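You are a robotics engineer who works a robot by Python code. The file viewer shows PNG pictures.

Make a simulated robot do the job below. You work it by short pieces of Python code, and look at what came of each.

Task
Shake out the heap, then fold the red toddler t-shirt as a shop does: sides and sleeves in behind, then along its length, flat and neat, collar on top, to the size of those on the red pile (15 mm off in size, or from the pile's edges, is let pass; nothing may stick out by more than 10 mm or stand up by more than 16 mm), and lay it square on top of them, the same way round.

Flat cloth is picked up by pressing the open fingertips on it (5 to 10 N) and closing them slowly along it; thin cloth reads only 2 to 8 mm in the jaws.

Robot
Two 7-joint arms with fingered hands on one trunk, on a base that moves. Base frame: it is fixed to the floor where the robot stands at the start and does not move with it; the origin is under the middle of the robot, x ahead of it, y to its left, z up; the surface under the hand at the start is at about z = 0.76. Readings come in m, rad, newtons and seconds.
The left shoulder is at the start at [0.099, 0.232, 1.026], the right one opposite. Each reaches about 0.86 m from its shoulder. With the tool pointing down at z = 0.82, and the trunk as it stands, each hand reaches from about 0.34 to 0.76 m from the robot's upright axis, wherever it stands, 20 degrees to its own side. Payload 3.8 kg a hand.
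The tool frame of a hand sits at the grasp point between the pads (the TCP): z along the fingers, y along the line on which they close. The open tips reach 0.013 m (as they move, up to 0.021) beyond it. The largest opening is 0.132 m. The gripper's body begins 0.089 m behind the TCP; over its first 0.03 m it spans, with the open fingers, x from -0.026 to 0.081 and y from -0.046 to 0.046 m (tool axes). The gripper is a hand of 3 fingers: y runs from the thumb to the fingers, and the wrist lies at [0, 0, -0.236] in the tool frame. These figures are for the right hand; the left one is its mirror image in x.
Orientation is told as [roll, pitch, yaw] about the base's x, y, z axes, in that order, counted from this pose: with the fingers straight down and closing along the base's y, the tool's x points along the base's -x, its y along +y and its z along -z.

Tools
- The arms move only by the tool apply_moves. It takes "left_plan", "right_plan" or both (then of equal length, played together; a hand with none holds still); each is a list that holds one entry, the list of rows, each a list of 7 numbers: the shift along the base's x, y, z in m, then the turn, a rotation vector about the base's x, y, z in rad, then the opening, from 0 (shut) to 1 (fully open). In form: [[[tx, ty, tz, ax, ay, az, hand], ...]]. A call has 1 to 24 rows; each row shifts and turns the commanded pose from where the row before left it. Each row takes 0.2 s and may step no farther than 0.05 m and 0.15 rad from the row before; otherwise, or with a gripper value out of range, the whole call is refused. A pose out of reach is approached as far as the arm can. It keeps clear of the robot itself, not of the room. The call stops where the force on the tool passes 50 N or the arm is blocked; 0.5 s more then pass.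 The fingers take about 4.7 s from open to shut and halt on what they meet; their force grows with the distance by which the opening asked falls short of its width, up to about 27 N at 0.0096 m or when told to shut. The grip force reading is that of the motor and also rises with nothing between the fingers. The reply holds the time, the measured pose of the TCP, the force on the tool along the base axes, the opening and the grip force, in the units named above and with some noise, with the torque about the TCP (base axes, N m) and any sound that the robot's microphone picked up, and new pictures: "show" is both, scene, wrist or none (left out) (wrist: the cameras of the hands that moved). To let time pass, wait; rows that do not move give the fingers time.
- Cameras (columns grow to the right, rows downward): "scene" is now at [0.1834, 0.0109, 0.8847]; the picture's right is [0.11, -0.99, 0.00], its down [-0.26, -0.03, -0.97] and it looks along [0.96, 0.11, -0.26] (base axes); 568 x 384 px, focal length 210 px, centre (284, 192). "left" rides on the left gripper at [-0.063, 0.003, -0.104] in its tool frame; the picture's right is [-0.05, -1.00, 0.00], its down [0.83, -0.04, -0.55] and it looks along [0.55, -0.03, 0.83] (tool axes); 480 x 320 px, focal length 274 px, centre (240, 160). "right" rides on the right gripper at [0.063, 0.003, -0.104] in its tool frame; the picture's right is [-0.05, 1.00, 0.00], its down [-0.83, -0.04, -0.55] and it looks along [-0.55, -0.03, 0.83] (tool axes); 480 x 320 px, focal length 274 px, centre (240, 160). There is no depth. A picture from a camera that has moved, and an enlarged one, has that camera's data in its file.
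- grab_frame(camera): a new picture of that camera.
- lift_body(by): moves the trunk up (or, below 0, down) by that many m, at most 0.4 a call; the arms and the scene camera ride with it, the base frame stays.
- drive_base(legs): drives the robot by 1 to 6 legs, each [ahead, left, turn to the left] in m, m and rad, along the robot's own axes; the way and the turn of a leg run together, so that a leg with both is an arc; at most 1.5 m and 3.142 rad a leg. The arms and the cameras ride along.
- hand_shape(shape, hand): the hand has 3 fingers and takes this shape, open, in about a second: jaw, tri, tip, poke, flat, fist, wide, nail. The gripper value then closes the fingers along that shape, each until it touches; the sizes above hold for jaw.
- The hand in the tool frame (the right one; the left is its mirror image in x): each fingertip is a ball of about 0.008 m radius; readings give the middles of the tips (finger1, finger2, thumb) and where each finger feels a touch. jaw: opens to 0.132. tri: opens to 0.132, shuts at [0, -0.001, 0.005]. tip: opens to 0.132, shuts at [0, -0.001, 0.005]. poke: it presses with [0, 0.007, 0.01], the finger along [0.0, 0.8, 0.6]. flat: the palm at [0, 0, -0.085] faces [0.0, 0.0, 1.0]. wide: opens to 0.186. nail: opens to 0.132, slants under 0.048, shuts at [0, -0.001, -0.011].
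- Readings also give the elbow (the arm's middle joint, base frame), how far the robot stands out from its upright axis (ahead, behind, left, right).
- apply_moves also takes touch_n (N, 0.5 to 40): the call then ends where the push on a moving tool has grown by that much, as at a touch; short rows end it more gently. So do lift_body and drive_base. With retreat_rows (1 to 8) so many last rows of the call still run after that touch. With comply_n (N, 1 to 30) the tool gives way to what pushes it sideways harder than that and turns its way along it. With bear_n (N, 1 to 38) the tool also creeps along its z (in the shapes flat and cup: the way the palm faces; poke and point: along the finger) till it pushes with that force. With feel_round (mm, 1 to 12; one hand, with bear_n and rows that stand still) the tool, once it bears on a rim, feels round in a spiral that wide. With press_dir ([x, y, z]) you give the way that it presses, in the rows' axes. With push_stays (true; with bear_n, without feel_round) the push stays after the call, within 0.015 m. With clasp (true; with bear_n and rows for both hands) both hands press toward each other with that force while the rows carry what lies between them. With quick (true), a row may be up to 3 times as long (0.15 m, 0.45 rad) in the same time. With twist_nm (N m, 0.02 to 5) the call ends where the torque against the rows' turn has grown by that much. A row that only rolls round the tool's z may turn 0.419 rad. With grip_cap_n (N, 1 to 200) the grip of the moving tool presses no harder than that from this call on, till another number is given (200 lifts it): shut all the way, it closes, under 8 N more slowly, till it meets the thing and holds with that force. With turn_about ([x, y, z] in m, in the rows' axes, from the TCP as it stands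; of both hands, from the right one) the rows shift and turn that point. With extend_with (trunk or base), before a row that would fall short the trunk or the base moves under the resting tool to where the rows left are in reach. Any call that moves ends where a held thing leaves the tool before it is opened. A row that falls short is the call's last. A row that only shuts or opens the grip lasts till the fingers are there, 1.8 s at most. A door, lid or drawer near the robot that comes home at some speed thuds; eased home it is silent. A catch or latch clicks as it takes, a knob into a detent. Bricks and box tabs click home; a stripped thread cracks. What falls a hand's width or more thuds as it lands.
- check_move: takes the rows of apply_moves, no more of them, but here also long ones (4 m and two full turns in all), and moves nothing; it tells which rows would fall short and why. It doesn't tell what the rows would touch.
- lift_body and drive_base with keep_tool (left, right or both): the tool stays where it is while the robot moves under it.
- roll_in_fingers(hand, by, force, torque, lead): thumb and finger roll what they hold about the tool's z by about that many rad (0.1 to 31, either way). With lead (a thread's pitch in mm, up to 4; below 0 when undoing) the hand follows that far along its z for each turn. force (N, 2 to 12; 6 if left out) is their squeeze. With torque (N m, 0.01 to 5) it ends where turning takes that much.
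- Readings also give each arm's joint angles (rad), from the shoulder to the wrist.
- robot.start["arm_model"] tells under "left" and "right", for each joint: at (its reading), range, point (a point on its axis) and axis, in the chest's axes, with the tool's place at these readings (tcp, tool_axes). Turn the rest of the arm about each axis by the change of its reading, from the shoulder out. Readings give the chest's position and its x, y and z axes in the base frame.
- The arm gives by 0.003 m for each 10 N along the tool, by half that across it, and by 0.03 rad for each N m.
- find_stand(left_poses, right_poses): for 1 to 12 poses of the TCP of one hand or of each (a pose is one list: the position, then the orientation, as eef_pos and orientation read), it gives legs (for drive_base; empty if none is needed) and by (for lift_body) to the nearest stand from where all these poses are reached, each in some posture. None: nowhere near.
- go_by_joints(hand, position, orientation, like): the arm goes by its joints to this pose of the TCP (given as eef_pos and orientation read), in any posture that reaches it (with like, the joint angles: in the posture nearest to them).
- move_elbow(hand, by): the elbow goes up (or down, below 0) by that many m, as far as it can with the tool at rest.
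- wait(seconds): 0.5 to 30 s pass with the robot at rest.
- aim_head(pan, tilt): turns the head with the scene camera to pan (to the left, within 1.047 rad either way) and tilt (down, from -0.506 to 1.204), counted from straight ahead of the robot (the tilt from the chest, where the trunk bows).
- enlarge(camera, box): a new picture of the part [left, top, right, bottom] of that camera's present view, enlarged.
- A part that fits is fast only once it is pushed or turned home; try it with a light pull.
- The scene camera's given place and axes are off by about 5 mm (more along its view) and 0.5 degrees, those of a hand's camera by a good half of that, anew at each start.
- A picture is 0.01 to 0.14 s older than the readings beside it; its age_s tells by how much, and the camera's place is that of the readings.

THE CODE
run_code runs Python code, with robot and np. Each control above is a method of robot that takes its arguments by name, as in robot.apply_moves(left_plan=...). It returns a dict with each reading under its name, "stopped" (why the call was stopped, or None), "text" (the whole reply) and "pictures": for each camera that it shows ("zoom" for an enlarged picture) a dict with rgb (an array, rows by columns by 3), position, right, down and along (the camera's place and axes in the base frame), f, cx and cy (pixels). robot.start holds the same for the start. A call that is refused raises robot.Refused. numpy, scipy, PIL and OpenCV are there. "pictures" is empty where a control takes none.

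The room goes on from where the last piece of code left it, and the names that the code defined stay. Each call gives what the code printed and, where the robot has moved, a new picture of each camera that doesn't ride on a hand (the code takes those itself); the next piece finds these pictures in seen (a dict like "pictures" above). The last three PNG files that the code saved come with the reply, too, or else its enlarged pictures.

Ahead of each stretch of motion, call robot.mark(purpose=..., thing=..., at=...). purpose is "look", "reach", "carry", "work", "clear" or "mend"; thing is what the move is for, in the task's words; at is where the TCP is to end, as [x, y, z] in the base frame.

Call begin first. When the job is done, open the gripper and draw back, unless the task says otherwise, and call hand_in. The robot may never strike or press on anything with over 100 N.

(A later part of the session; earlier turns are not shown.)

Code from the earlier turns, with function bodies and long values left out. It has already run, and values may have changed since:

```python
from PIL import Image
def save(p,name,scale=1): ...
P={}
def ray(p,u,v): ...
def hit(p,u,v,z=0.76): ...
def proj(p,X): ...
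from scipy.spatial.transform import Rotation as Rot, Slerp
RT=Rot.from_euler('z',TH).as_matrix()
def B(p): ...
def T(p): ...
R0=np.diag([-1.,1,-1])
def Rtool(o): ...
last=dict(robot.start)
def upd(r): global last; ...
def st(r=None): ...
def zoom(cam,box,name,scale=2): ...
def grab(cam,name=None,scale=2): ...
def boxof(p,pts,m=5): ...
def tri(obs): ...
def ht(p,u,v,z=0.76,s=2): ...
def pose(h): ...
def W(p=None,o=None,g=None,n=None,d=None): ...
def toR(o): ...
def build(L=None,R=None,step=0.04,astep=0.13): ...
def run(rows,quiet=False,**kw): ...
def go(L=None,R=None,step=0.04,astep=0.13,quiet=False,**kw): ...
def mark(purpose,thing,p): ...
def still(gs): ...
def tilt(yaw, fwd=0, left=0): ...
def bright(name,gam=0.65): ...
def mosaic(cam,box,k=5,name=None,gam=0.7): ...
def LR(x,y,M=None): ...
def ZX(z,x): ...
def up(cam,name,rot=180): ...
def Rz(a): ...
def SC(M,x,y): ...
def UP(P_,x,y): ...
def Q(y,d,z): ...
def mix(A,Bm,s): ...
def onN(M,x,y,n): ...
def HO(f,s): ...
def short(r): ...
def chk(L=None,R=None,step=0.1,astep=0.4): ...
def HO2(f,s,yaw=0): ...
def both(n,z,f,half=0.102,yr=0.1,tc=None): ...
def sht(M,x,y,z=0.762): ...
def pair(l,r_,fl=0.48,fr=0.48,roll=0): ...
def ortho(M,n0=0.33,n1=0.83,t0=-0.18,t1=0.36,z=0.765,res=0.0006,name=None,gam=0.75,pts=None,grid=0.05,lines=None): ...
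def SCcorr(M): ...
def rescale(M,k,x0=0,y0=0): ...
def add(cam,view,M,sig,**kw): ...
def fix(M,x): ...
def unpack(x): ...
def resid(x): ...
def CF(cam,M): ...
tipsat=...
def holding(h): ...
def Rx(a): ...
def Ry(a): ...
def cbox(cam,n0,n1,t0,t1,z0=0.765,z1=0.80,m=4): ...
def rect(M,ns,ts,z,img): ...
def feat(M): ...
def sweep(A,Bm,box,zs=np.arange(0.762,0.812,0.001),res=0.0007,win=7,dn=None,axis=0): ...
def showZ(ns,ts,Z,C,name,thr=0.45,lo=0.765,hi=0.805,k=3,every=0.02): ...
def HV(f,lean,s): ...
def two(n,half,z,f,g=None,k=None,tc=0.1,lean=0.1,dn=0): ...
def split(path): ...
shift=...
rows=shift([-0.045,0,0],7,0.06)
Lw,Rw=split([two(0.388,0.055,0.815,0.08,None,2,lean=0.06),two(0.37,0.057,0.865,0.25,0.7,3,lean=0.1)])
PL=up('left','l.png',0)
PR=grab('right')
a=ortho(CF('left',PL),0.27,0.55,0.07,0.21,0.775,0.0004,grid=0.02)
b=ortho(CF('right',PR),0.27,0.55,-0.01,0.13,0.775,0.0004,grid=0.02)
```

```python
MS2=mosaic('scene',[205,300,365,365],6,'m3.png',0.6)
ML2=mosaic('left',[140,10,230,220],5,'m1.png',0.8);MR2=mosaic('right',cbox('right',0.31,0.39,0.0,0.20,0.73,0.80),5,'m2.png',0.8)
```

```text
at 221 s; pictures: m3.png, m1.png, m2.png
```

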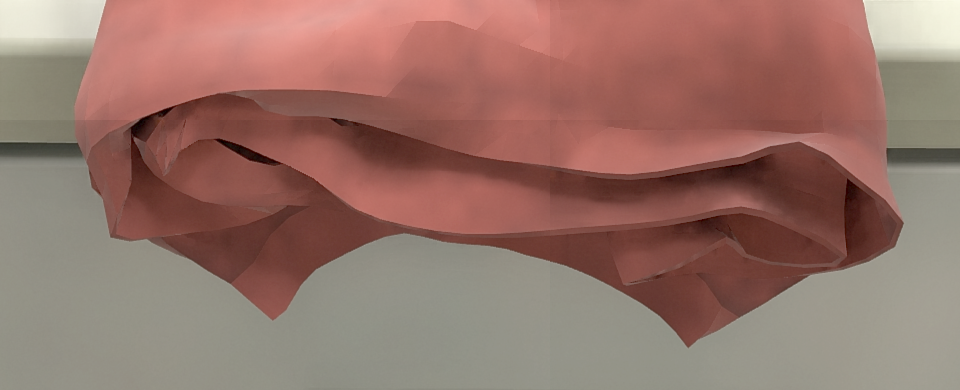

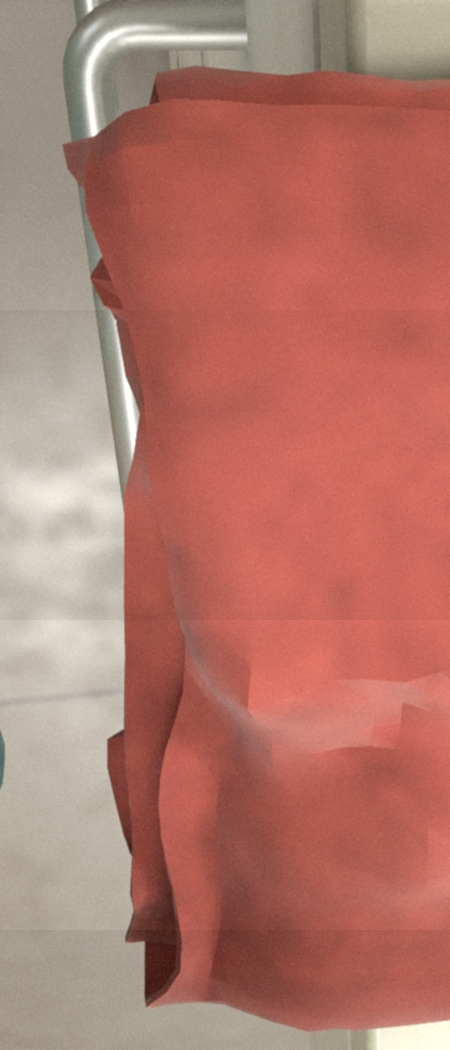

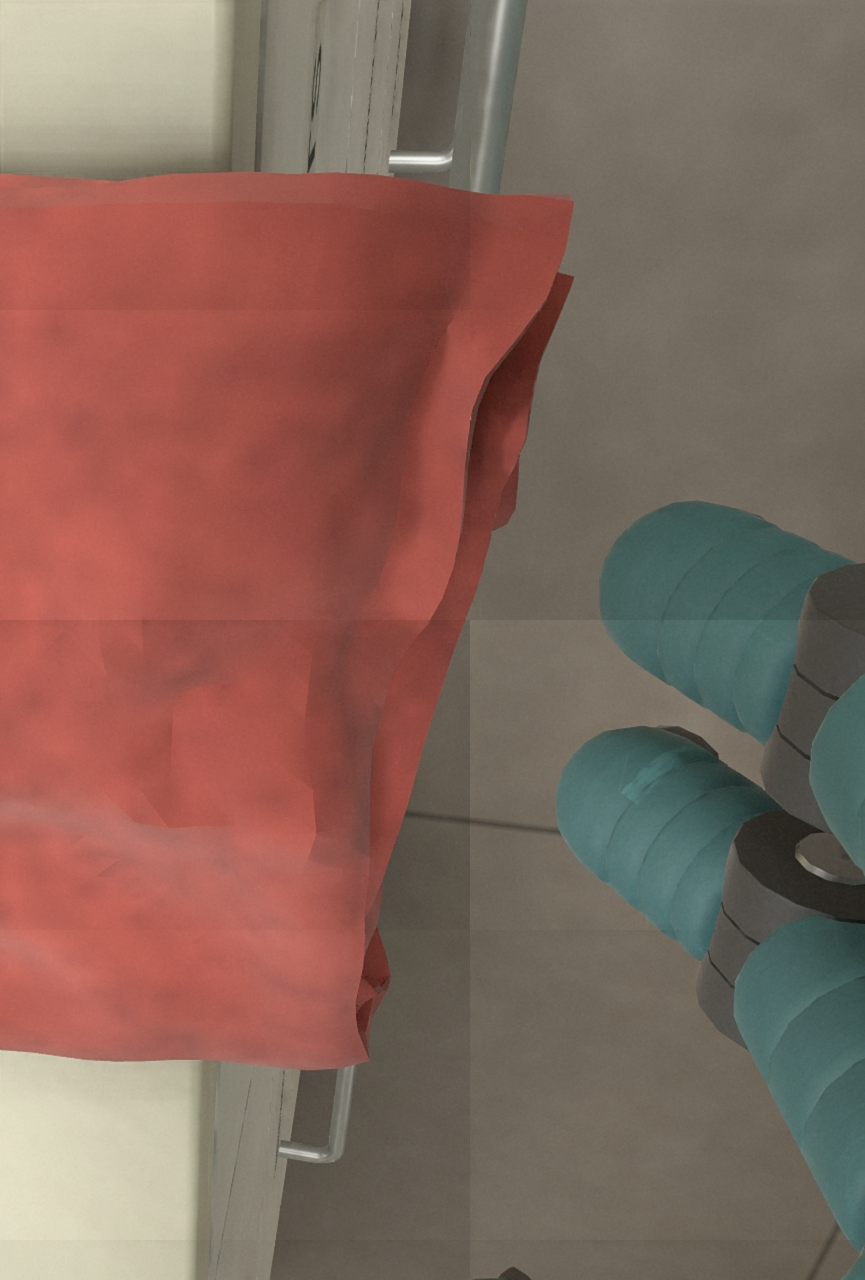

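```python
Sx=CF('scene',MS2);Lx=CF('left',ML2);Rx_=CF('right',MR2)
print('hemL',tri([(Lx,65,145),(Sx,112,237)]));print('hemR',tri([(Rx_,573,202),(Sx,902,225)]))
print('neckL',tri([(Lx,90,277),(Sx,275,320)]));print('shL',tri([(Lx,157,75),(Sx,92,180)]))
print('flapR',tri([(Rx_,505,525),(Sx,625,285)]),tri([(Lx,108,740),(Sx,625,285)]))
def atn(M,u,v,n):
    d=T(ray(M,u,v));o=T(M['position']);return o+d*(n-o[0])/d[0]
for n in(0.335,0.345,0.355): print(n,'neckR',atn(Sx,688,347,n),'neckL',atn(Sx,275,320,n))
print('counter lower lip',atn(Sx,20,143,0.372))
print('handle', tri([(CF('left',PL),315/2,40/2),(CF('scene',P['scene']),243,352)]))
for f in(0.7,0.85,1.0):
    Lw,Rw=split([two(0.32,0.055,0.80,f,lean=0.1),two(0.35,0.055,0.765,f,lean=0.1)]);print(f);chk(L=Lw,R=Rw,step=0.03,astep=0.13)
    poses=[[list(B(w['p']))+list(Rot.from_matrix(RT@w['o']@R0).as_euler('xyz')) for w in ws] for ws in(Lw,Rw)]
    print(robot.find_stand(left_poses=poses[0],right_poses=poses[1])['text'][:200])
```

```text
hemL (array([0.3337, 0.1744, 0.7587]), array([0.0002, 0.0002]))
hemR (array([0.3287, 0.021 , 0.7706]), array([0.0008, 0.0008]))
neckL (array([0.3348, 0.1453, 0.7326]), array([0.0024, 0.0024]))
shL (array([0.3465, 0.1825, 0.7579]), array([0.0003, 0.0003]))
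flapR (array([0.3288, 0.0732, 0.7546]), array([0.0008, 0.0008])) (array([0.3262, 0.0731, 0.7569]), array([0.0003, 0.0003]))
0.335 neckR [0.335  0.0582 0.7283] neckL [0.335  0.1431 0.7349]
0.345 neckR [0.345  0.056  0.7139] neckL [0.345  0.1455 0.7208]
0.355 neckR [0.355  0.0538 0.6996] neckL [0.355  0.1478 0.7068]
counter lower lip [0.372  0.2086 0.7385]
handle (array([0.3402, 0.1563, 0.6443]), array([0.0056, 0.0056]))
0.7
['every row is in reach']
legs: []
by: 0.0
0.85
['every row is in reach']
legs: []
by: 0.0
1.0
['every row is in reach']
legs: []
by: 0.0
at 221 s; pictures: scene
```

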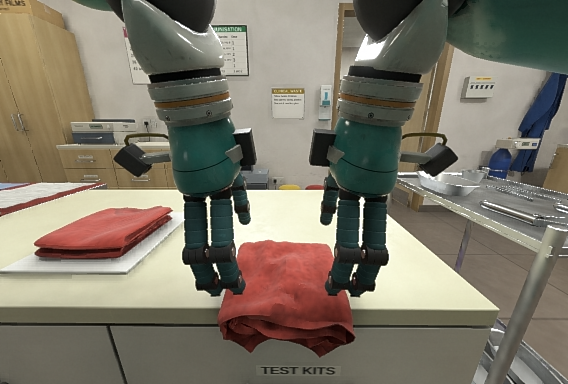

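```python
r=upd(robot.drive_base(legs=[[-0.08,0.004,0.0]]));st()
TCp=0.102
path=[two(0.305,0.056,0.81,0.7,0.76,tc=TCp),two(0.32,0.056,0.764,1.0,tc=TCp),two(0.345,0.056,0.763,1.0,k=2,tc=TCp)]
Lw,Rw=split(path)
Lc,Rc=split(path+[two(0.375,0.056,0.764,1.0,tc=TCp),two(0.356,0.056,0.789,1.0,tc=TCp)])
if chk(L=Lc,R=Rc,step=0.03,astep=0.13):
    r=go(L=Lw,R=Rw,step=0.03)
    print([q for q in tipsat('left',0)],[q for q in tipsat('right',0)])
    PL=up('left','l.png',0);PR=up('right','r.png',0)
```

```text
left T [0.288  0.1605 0.8648] rpyT [-0.255  0.096  1.544] F [ 0.1 -0.3  0.2] w 0.0922 gf 0.2 q [ 2.14  0.95 -1.76  2.22 -1.81  1.08  1.78]
right T [0.2886 0.0472 0.8638] rpyT [-0.25  -0.096  1.599] F [ 0.6 -0.2 -0.4] w 0.0914 gf 0.0 q [ 1.56  0.86 -1.09  2.21  1.18 -1.61 -1.52]
stopped None t 222.0
['every row is in reach']
  >> left joints allow a turn about the tool's z of: [5.934, -0.175] | right joints allow a turn about the tool's z of: [4.189, -2.793]
left T [0.3456 0.1578 0.7631] rpyT [-0.998  0.056  1.483] F [-0.   0.2  0.3] w 0.0993 gf 0.1 q [ 2.11  0.34 -2.42  2.14 -2.86  1.47  2.83]
right T [0.3453 0.0458 0.7633] rpyT [-0.997 -0.052  1.651] F [ 0.5  0.1 -0.4] w 0.0995 gf 0.0 q [ 1.34  0.73 -1.6   2.16 -0.09 -1.59 -1.25]
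stopped None t 224.3
[array([0.3206, 0.1695, 0.7095]), array([0.3169, 0.1452, 0.7126]), array([0.3813, 0.1567, 0.8104])] [array([0.3198, 0.0345, 0.7096]), array([0.3163, 0.0571, 0.7121]), array([0.3818, 0.0457, 0.8107])]
at 224 s; pictures: scene, l.png, r.png
```

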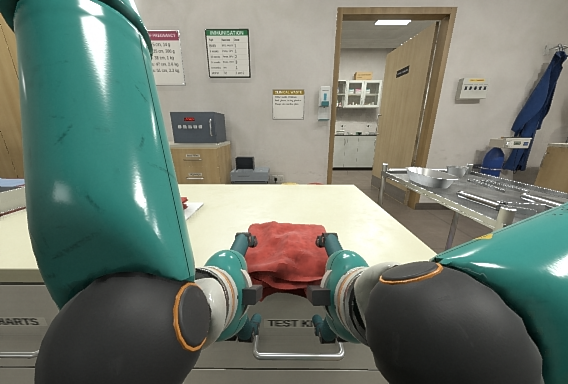

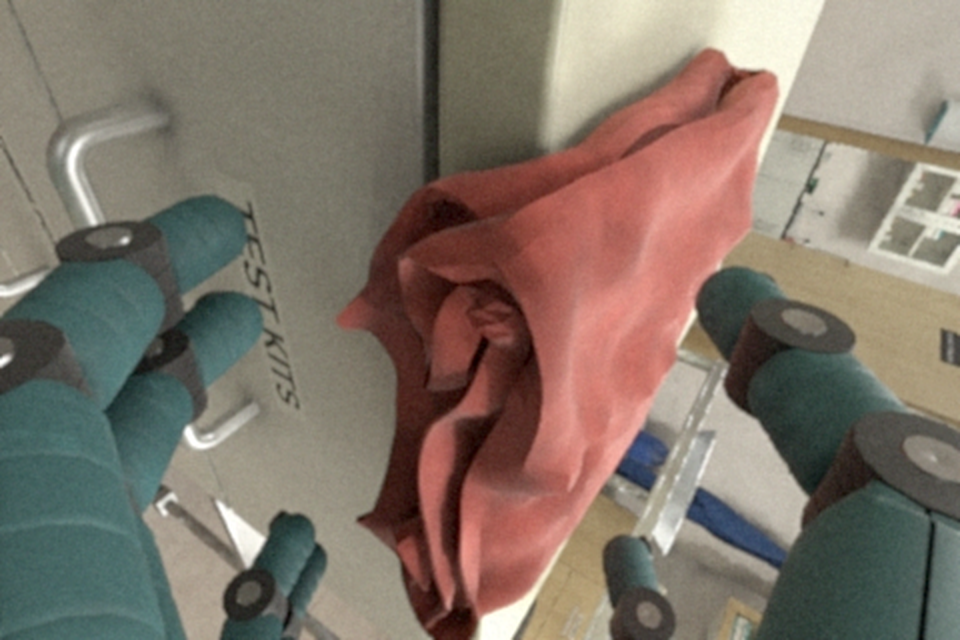

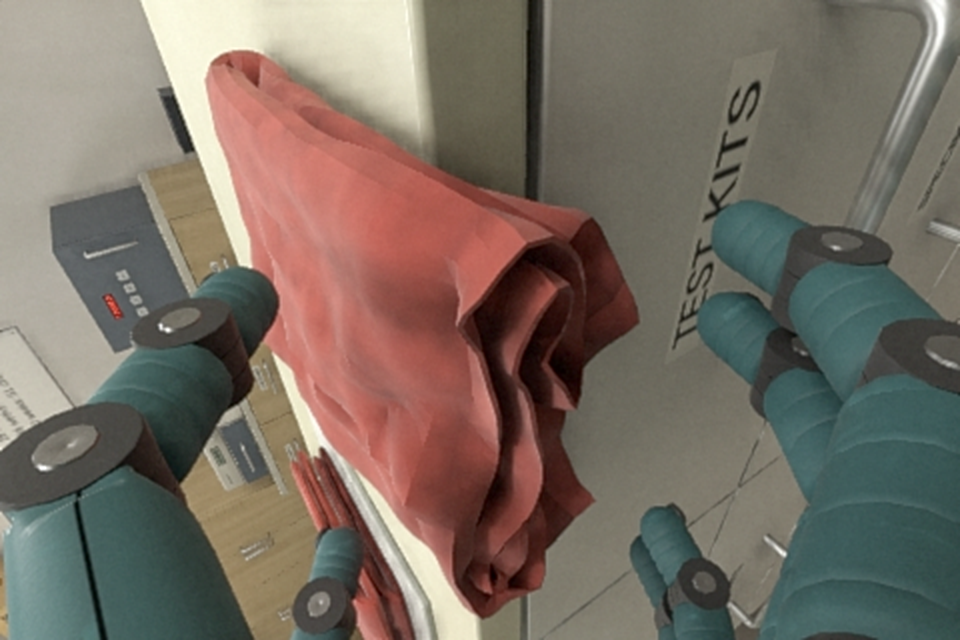

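```python
Pl=CF('left',PL);Pr=CF('right',PR)
print('neckL',tri([(Pl,338/2,322/2),(Pr,593/2,497/2)]));print('neckR',tri([(Pl,360/2,520/2),(Pr,638/2,320/2)]))
print('lip L',atn(Pl,440/2,100/2,0.372),atn(Pl,548/2,100/2,0.372),' lip R',atn(Pr,527/2,100/2,0.372),atn(Pr,422/2,100/2,0.372))
Lw,Rw=split([two(0.374,0.056,0.765,1.0,k=3,tc=TCp)])
r=go(L=Lw,R=Rw,step=0.03)
PL=up('left','l.png',0);PR=up('right','r.png',0)
```

```text
neckL (array([0.3364, 0.141 , 0.7281]), array([0.0009, 0.0009]))
neckR (array([0.3305, 0.0571, 0.7294]), array([0.0002, 0.0002]))
lip L [0.372  0.1882 0.7326] [0.372  0.1943 0.7609]  lip R [0.372  0.0147 0.7316] [0.372  0.0087 0.7597]
  >> left joints allow a turn about the tool's z of: [5.934, -0.175] | right joints allow a turn about the tool's z of: [4.189, -2.793]
left T [0.3743 0.1585 0.7644] rpyT [-1.007  0.056  1.494] F [ 0.2 -0.1  0.2] w 0.0993 gf 0.1 q [ 2.13  0.36 -2.43  2.07 -2.86  1.39  2.81]
right T [0.3742 0.0461 0.7646] rpyT [-1.004 -0.052  1.661] F [ 0.5  0.3 -0.4] w 0.0995 gf 0.1 q [ 1.37  0.75 -1.58  2.09 -0.06 -1.5  -1.27]
stopped None t 225.3
at 225 s; pictures: scene, l.png, r.png
```

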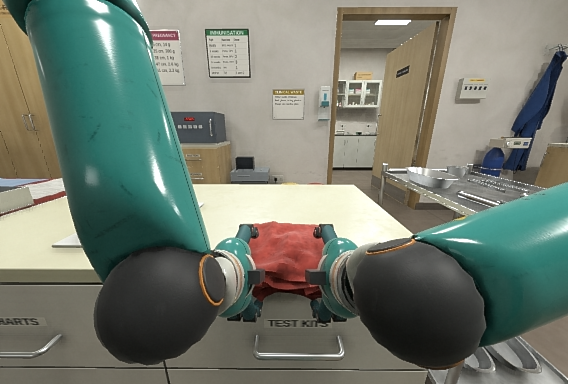

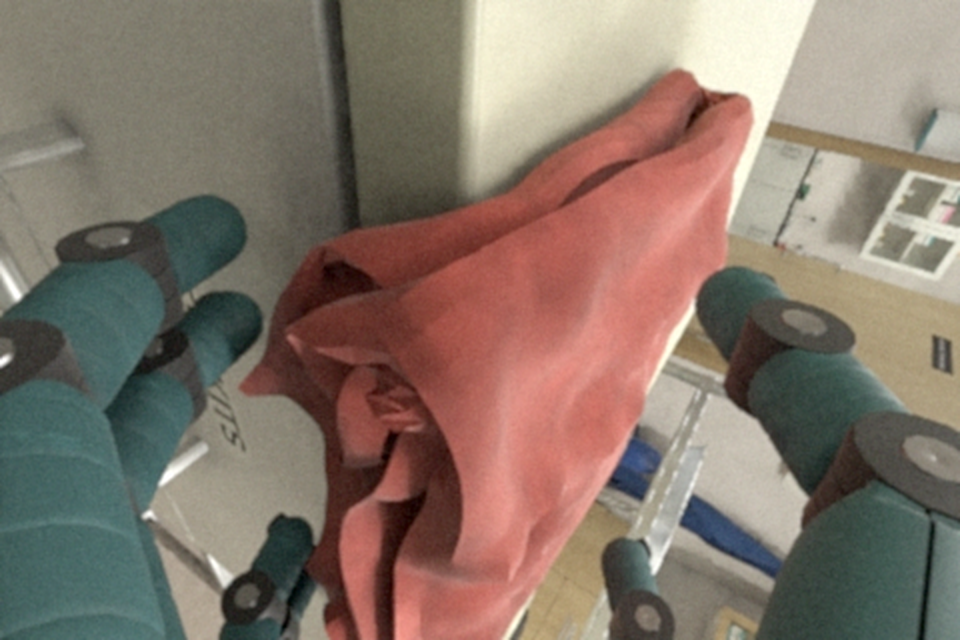

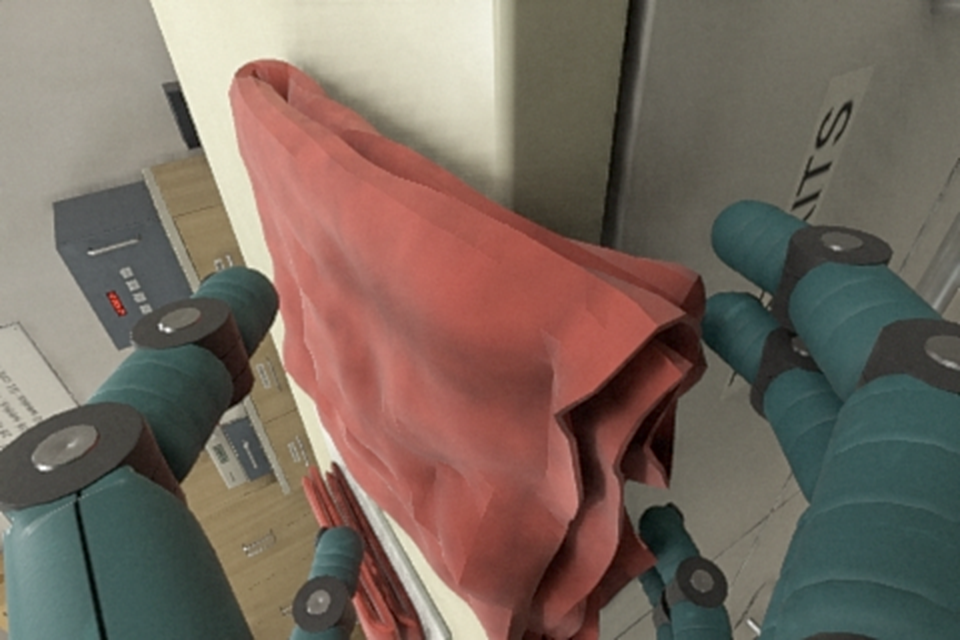

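```python
Pl=CF('left',PL);Pr=CF('right',PR)
print(proj(Pr,B([0.3305,0.0571,0.7294]))*2,proj(Pl,B([0.3305,0.0571,0.7294]))*2,proj(Pl,B([0.3364,0.141,0.7281]))*2)
Ma=mosaic('right',[290,110,420,300],5,'m1.png',0.55);Mb=mosaic('scene',[235,260,340,330],6,'m2.png',0.55);Mc=mosaic('left',[90,220,200,320],5,'m3.png',0.55)
```

```text
[744.3021 389.4711] [290.7873 592.5351] [244.9061 389.5048]
at 225 s; pictures: m1.png, m2.png, m3.png
```

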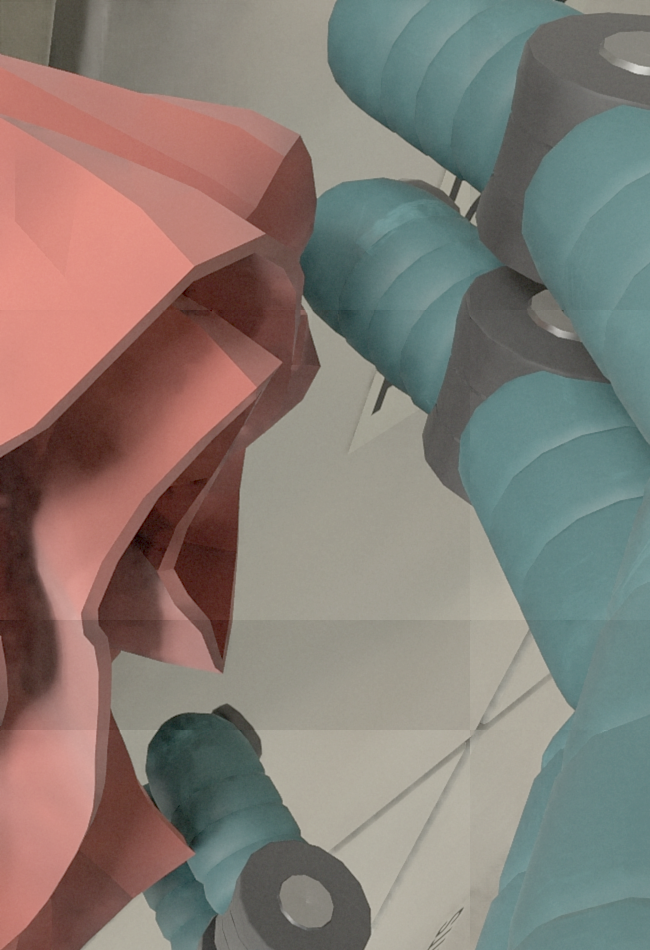

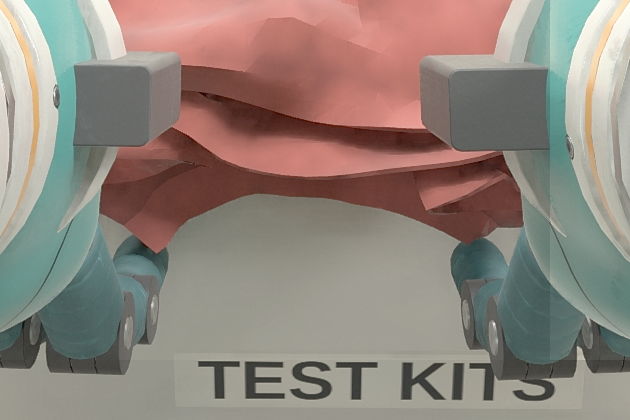

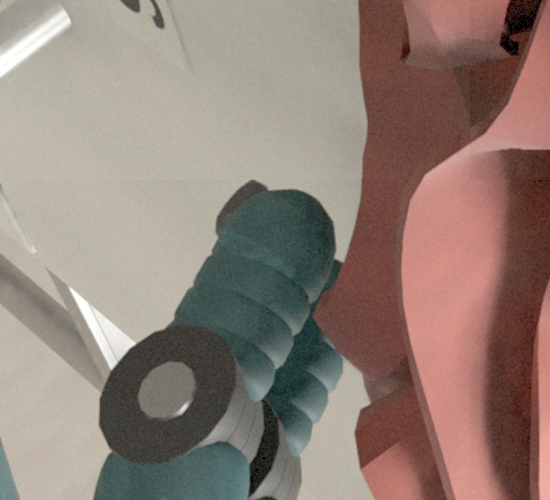

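```python
mark('mend','red toddler t-shirt: free the collar point',[0.38,0.046,0.763])
Lw,Rw=split([two(0.375,0.056,0.762,1.0,0.93,4,tc=TCp),two(0.383,0.056,0.762,1.0,None,2,tc=TCp)])
r=go(L=Lw,R=Rw,step=0.03);print(tipsat('left',0),tipsat('right',0))
PR=up('right','r.png',0);PL=up('left','l.png',0);Mb=mosaic('scene',[235,260,340,330],6,'m2.png',0.55)
```

```text
>> left joints allow a turn about the tool's z of: [5.934, -0.175] | right joints allow a turn about the tool's z of: [4.189, -2.793]
left T [0.3825 0.1579 0.7624] rpyT [-0.998  0.047  1.483] F [ 0.4 -0.1  0.1] w 0.1239 gf 0.0 q [ 2.15  0.34 -2.46  2.05 -2.86  1.34  2.83]
right T [0.383  0.0461 0.7624] rpyT [-1.004 -0.061  1.651] F [ 0.8  0.2 -0.3] w 0.1241 gf 0.1 q [ 1.37  0.75 -1.57  2.07 -0.06 -1.47 -1.26]
stopped None t 227.0
[array([0.3501, 0.1693, 0.6996]), array([0.3472, 0.1457, 0.701 ]), array([0.4254, 0.1568, 0.8193])] [array([0.3513, 0.0348, 0.6996]), array([0.3495, 0.0586, 0.7015]), array([0.425 , 0.0463, 0.8191])]
at 227 s; pictures: scene, r.png, l.png, m2.png
```

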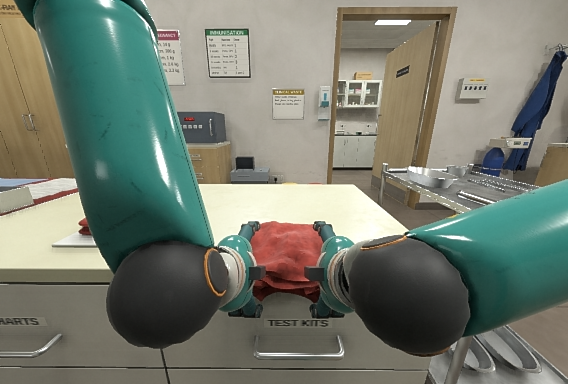

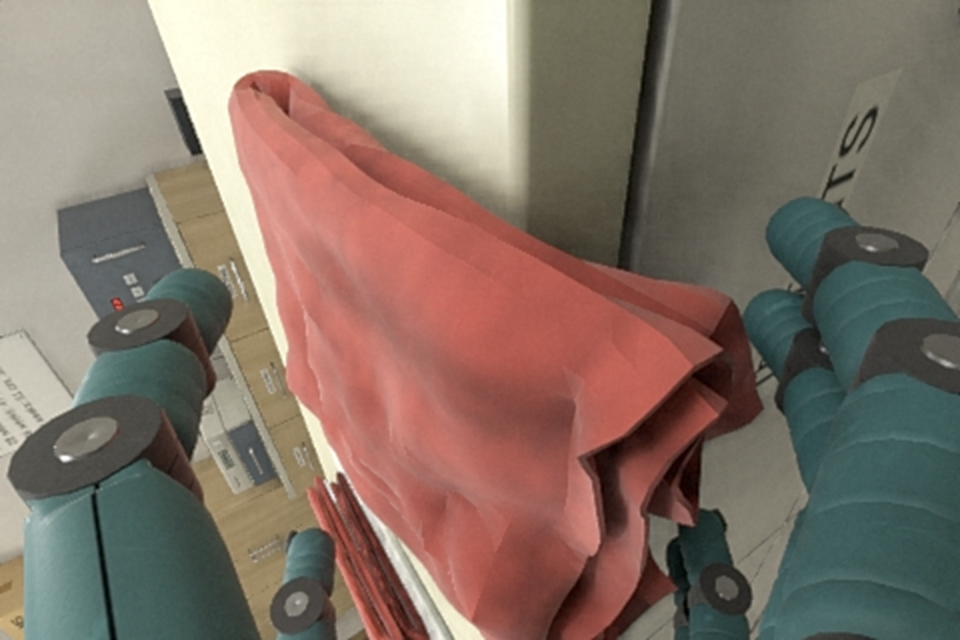

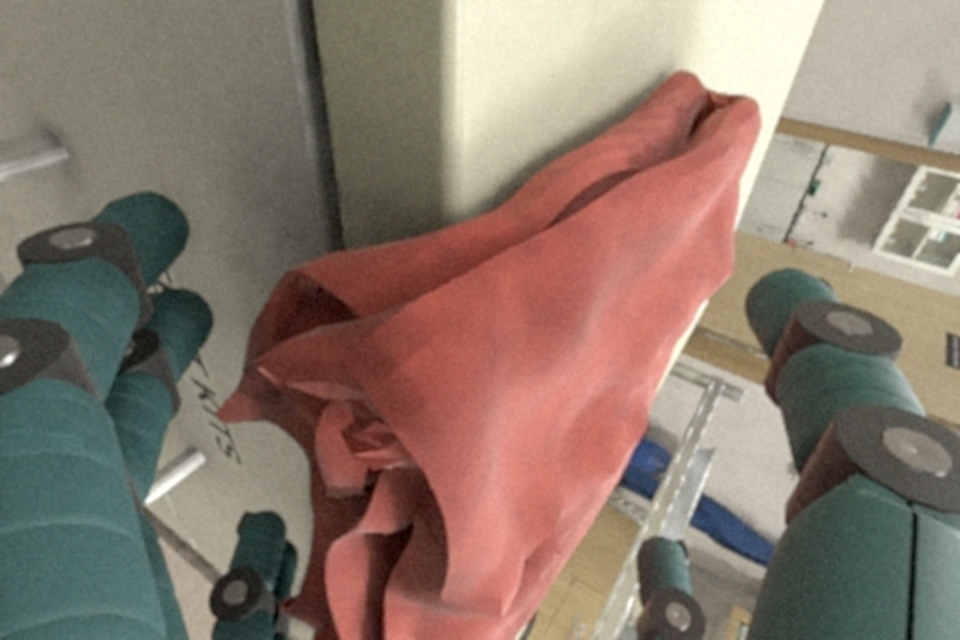

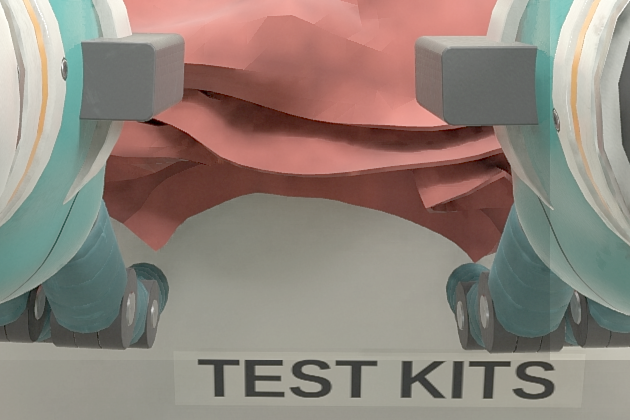

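```python
cd=np.array([np.cos(1.0),np.sin(1.0)]);zd=np.array([np.sin(1.0),-np.cos(1.0)])
path=[];wprev=0.124
for fp,w,k in(((0.356,0.72),0.092,6),((0.356,0.742),0.064,5),((0.351,0.758),0.044,4),((0.349,0.772),0.025,4),((0.350,0.783),0.0,5)):
    tcp=np.array(fp)+(w/2+0.008)*cd-0.005*zd
    path.append((tcp,w,k))
rowsW=[];prev=np.array([0.383,0.7624])
for tcp,w,k in path:
    for i in range(1,k+1):
        q=prev+(tcp-prev)*i/k;ww=wprev+(w-wprev)*i/k
        rowsW.append(two(q[0],0.056,q[1],1.0,ww/0.132,1,tc=TCp))
    prev=tcp;wprev=w
Lw,Rw=split(rowsW)
mark('work','red toddler t-shirt: grip the open end, all layers',[prev[0],0.046,prev[1]])
if chk(L=Lw,R=Rw):
    r=go(L=Lw,R=Rw,touch_n=None) if False else go(L=Lw,R=Rw)
    r=run({'left':still([0,0]),'right':still([0,0])});print(holding('left'),holding('right'))
    PR=up('right','r.png',0);PL=up('left','l.png',0);Mb=mosaic('scene',[235,215,340,310],6,'m2.png',0.55)
```

```text
['every row is in reach']
  >> left joints allow a turn about the tool's z of: [5.934, -0.349] | right joints allow a turn about the tool's z of: [4.189, -2.967]
left T [0.3502 0.1577 0.7922] rpyT [-1.009  0.056  1.483] F [ 0.5 -0.2  0.1] w 0.0115 gf 27.9 q [ 2.13  0.44 -2.34  2.2  -2.86  1.49  2.73]
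right T [0.3502 0.0456 0.7922] rpyT [-1.003 -0.052  1.653] F [ 0.8  0.2 -0.5] w 0.0103 gf 26.4 q [ 1.38  0.76 -1.56  2.22 -0.04 -1.62 -1.28]
stopped None t 232.3
  >> left joints allow a turn about the tool's z of: [5.934, -0.349] | right joints allow a turn about the tool's z of: [4.189, -2.967]
left T [0.3502 0.1577 0.7921] rpyT [-1.009  0.056  1.483] F [ 0.5 -0.1  0.3] w 0.0095 gf 27.0 q [ 2.13  0.44 -2.34  2.2  -2.86  1.49  2.73]
right T [0.3503 0.0456 0.7922] rpyT [-1.005 -0.052  1.653] F [ 0.9  0.2 -0.7] w 0.0103 gf 26.8 q [ 1.38  0.76 -1.56  2.22 -0.04 -1.62 -1.28]
stopped None t 233.0
(-0.007, 0.01615) (-0.0096, 0.02015)
at 233 s; pictures: scene, r.png, l.png, m2.png
```

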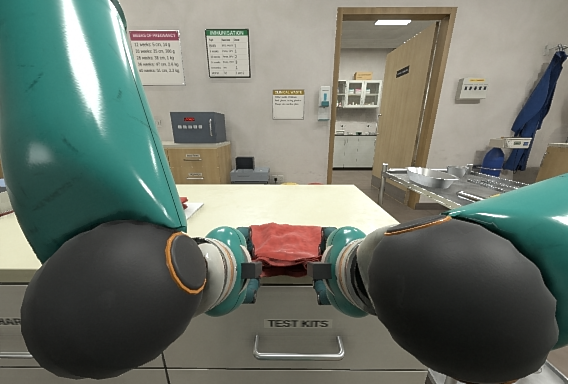

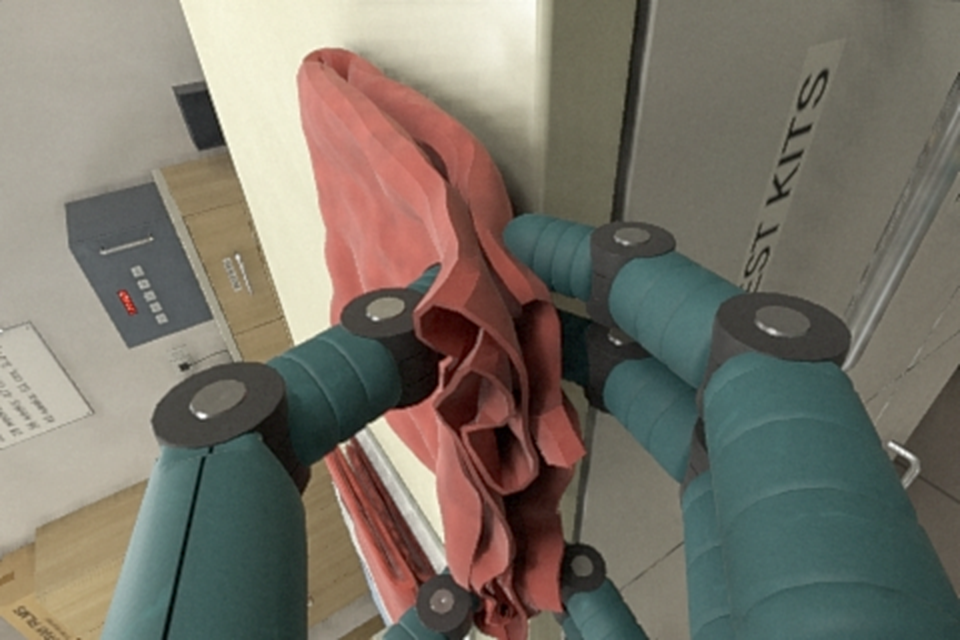

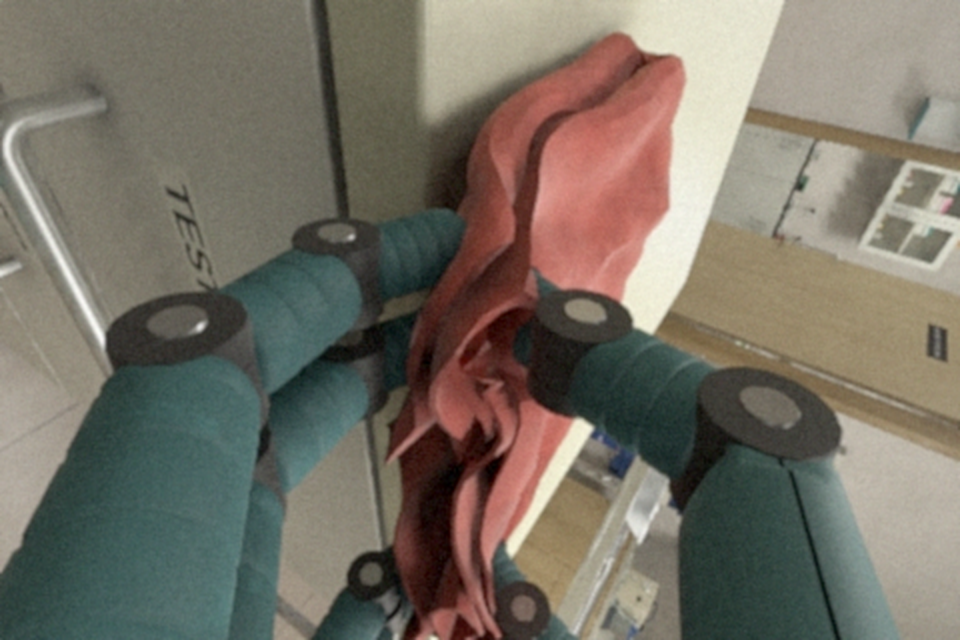

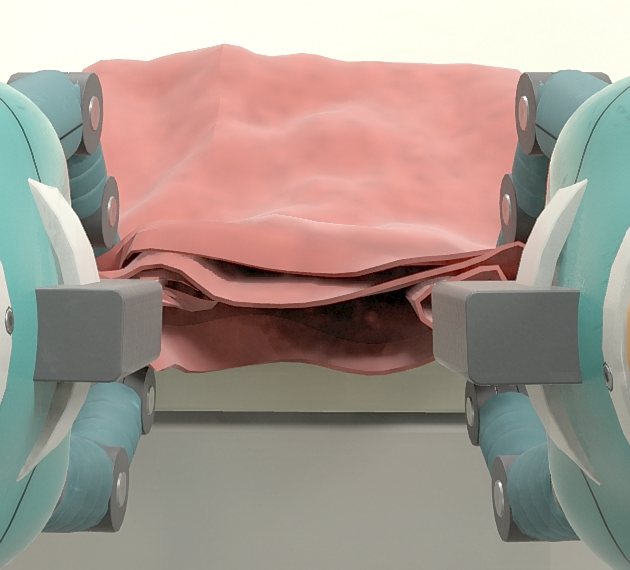

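```python
st()
print(last['text'])
```

```text
left T [0.3502 0.1577 0.7921] rpyT [-1.009  0.056  1.483] F [ 0.5 -0.1  0.3] w 0.0095 gf 27.0 q [ 2.13  0.44 -2.34  2.2  -2.86  1.49  2.73]
right T [0.3503 0.0456 0.7922] rpyT [-1.005 -0.052  1.653] F [ 0.9  0.2 -0.7] w 0.0103 gf 26.8 q [ 1.38  0.76 -1.56  2.22 -0.04 -1.62 -1.28]
stopped None t 233.0
t: 0.0
left_eef_pos: [0.4982, 0.2251, 0.9838]
left_orientation: [-0.004, -0.007, -0.005]
left_contact_force: [0.0, 0.0, 0.0]
left_wrist_torque: [0.0, 0.0, 0.0]
left_gripper_width: 0.1319
left_gripper_force: 0.1
left_shape: jaw
left_fingertips: [[-0.0124, 0.0742, 0.0048], [0.0124, 0.0748, 0.0052], [-0.0005, -0.0749, 0.0036]]
left_joint angles: [2.595, 1.372, -1.614, 1.754, -1.101, 1.693, -0.654]
left_elbow: [0.2982, 0.4438, 1.1681]
right_eef_pos: [0.4737, -0.1427, 1.0584]
right_orientation: [0.007, -0.009, -0.002]
right_contact_force: [0.0, 0.0, 0.0]
right_wrist_torque: [0.0, 0.0, 0.0]
right_gripper_width: 0.1319
right_gripper_force: 0.0
right_shape: jaw
right_fingertips: [[0.0123, 0.0743, 0.0043], [-0.0127, 0.0744, 0.0055], [-0.0002, -0.0749, 0.0045]]
right_joint angles: [2.735, 1.168, -1.552, 1.634, 2.173, -1.792, -0.487]
right_elbow: [0.317, -0.385, 1.21]
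trunk travel left (down, up): [-0.311, 0.171]
robot x, y, heading: [-0.0003, -0.0013, -0.001]
stands out: [0.58, 0.29, 0.52, 0.46]
chest position: [0.0533, -0.0, 1.012]
chest axes: [[0.8495, 0.0, -0.5276], [0.0, 1.0, 0.0], [0.5276, 0.0, 0.8495]]
head pan, tilt: [0.112, 0.264]
at 233 s; pictures: none, as the robot has not moved
```

```python
Ms=mosaic('scene',[60,60,508,384],3,'s.png')
up('left','l.png');up('right','r.png')
print({k:last[k] for k in last if k.startswith(('robot','trunk','chest','head','stands'))})
```

```text
{'trunk travel left (down, up)': [-0.413, 0.068], 'robot x, y, heading': [-0.111, 0.1225, -0.181], 'stands out': [0.5, 0.28, 0.3, 0.43], 'chest position': [-0.0838, 0.1179, 1.1151], 'chest axes': [[0.9118, -0.1697, -0.374], [0.1829, 0.9831, 0.0], [0.3676, -0.0684, 0.9274]], 'head pan, tilt': [-0.002, 0.298]}
at 233 s; pictures: s.png, l.png, r.png
```

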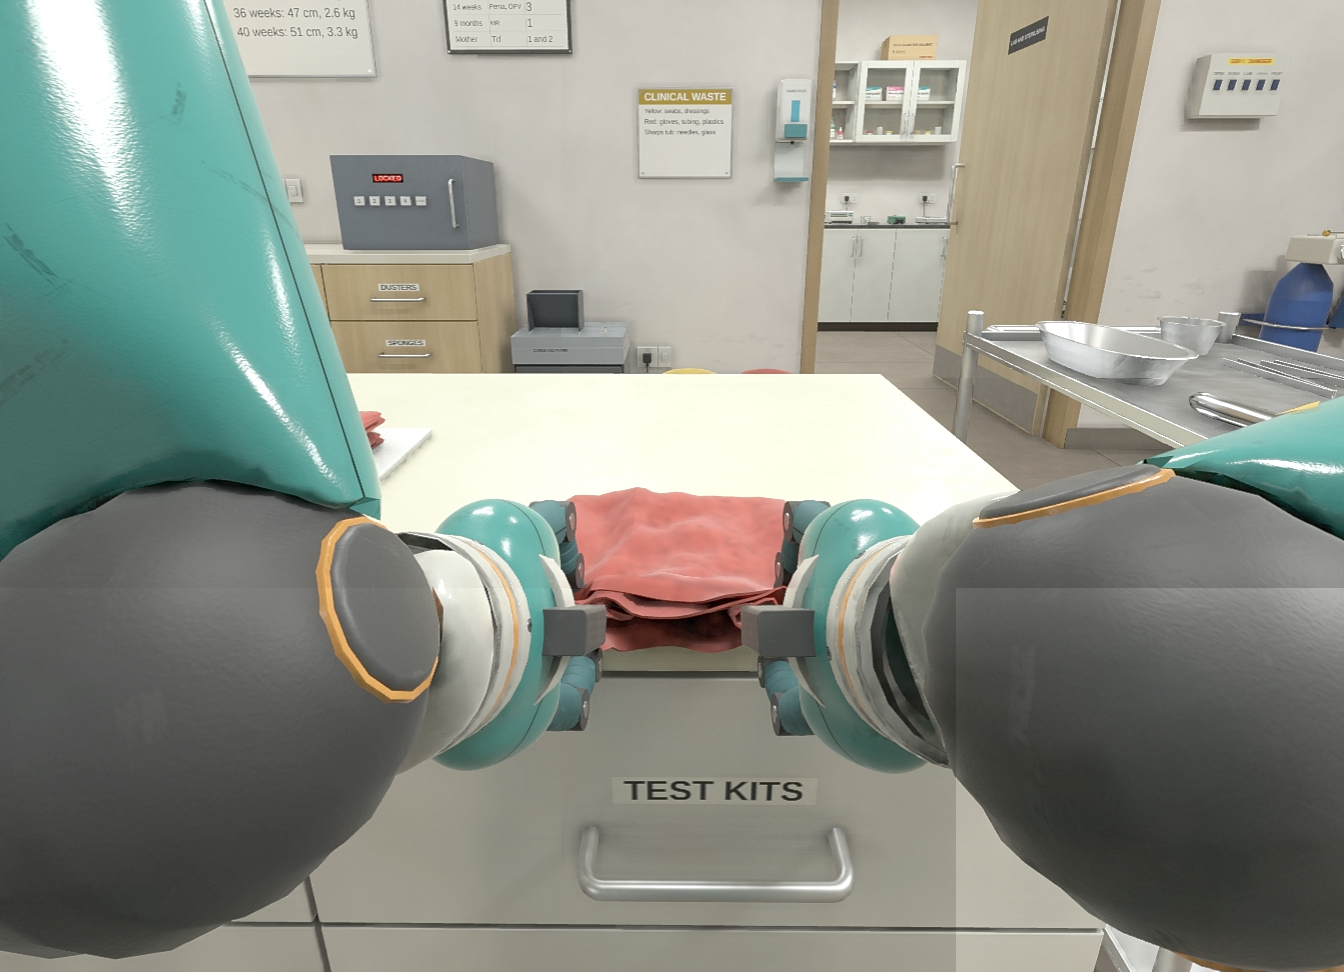

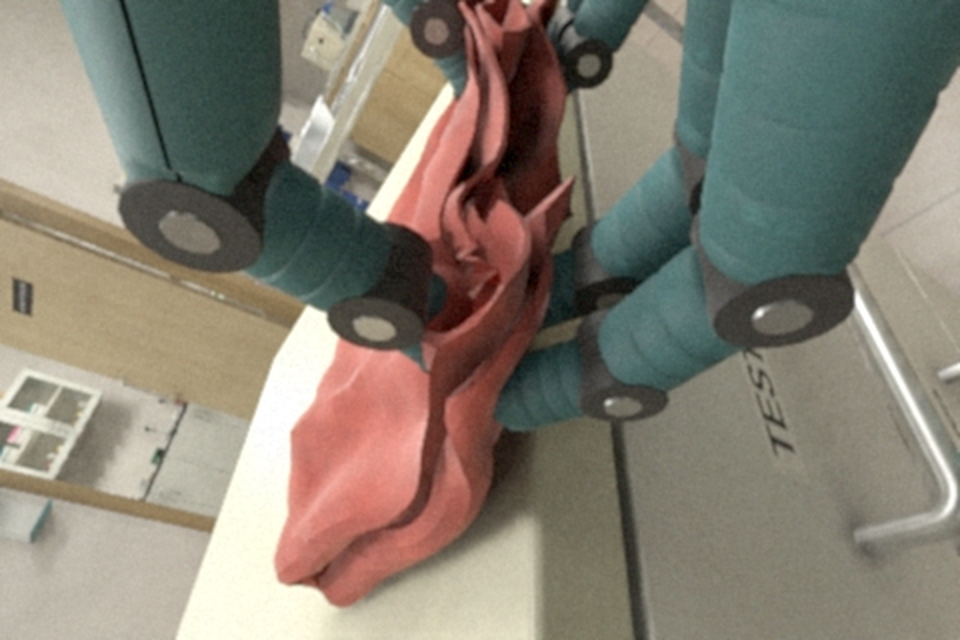

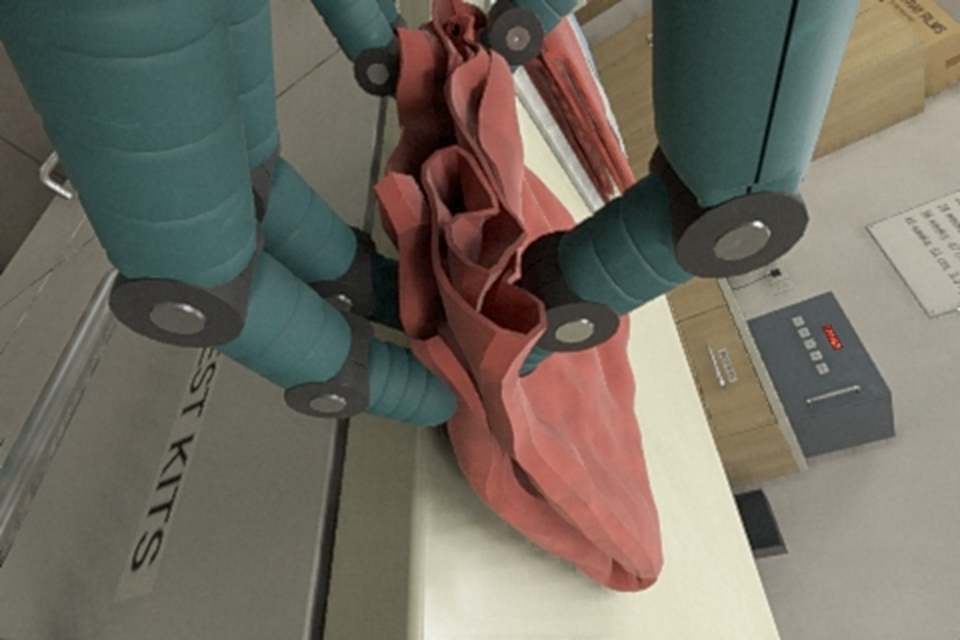

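```python
tc=0.1017;hf=0.056
path=[two(0.356,hf,0.825,0.92,tc=tc),two(0.372,hf,0.865,0.75,tc=tc),two(0.39,hf,0.91,0.55,tc=tc),two(0.39,hf,0.96,0.35,tc=tc),two(0.35,hf,1.0,0.15,tc=tc),two(0.30,hf,1.01,0.05,tc=tc)]
Lw,Rw=split(path)
print(chk(Lw,Rw))
```

```text
['every row is in reach']
True
at 233 s; pictures: scene
```

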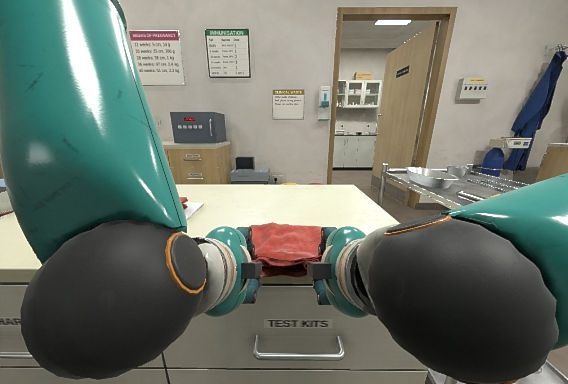

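```python
st()
mark('carry','red toddler t-shirt',[0.30,tc,1.01])
r=go(Lw,Rw,step=0.02,astep=0.07)
print(holding('left'),holding('right'))
Ms=mosaic('scene',[150,20,420,290],4,'s.png')
up('left','l.png');up('right','r.png')
```

```text
left T [0.3502 0.1577 0.7921] rpyT [-1.009  0.056  1.483] F [ 0.5 -0.1  0.3] w 0.0095 gf 27.0 q [ 2.13  0.44 -2.34  2.2  -2.86  1.49  2.73]
right T [0.3503 0.0456 0.7922] rpyT [-1.005 -0.052  1.653] F [ 0.9  0.2 -0.7] w 0.0103 gf 26.8 q [ 1.38  0.76 -1.56  2.22 -0.04 -1.62 -1.28]
stopped None t 233.0
  >> left joints allow a turn about the tool's z of: [4.363, -2.094] | right joints allow a turn about the tool's z of: [4.712, -1.222]
left T [0.2995 0.158  1.01  ] rpyT [-0.043  0.096  1.567] F [ 0.1  0.2 -0.1] w 0.009 gf 26.6 q [ 2.57  1.   -1.88  1.94 -1.01  1.14  1.25]
right T [0.2997 0.0454 1.0105] rpyT [-0.044 -0.101  1.581] F [ 0.6  0.3 -0.6] w 0.0105 gf 27.0 q [ 1.87  0.9  -0.95  1.94  1.73 -1.74 -1.66]
stopped None t 237.4
(-0.007, 0.01615) (-0.0078, 0.01925)
at 238 s; pictures: scene, s.png, l.png, r.png
```

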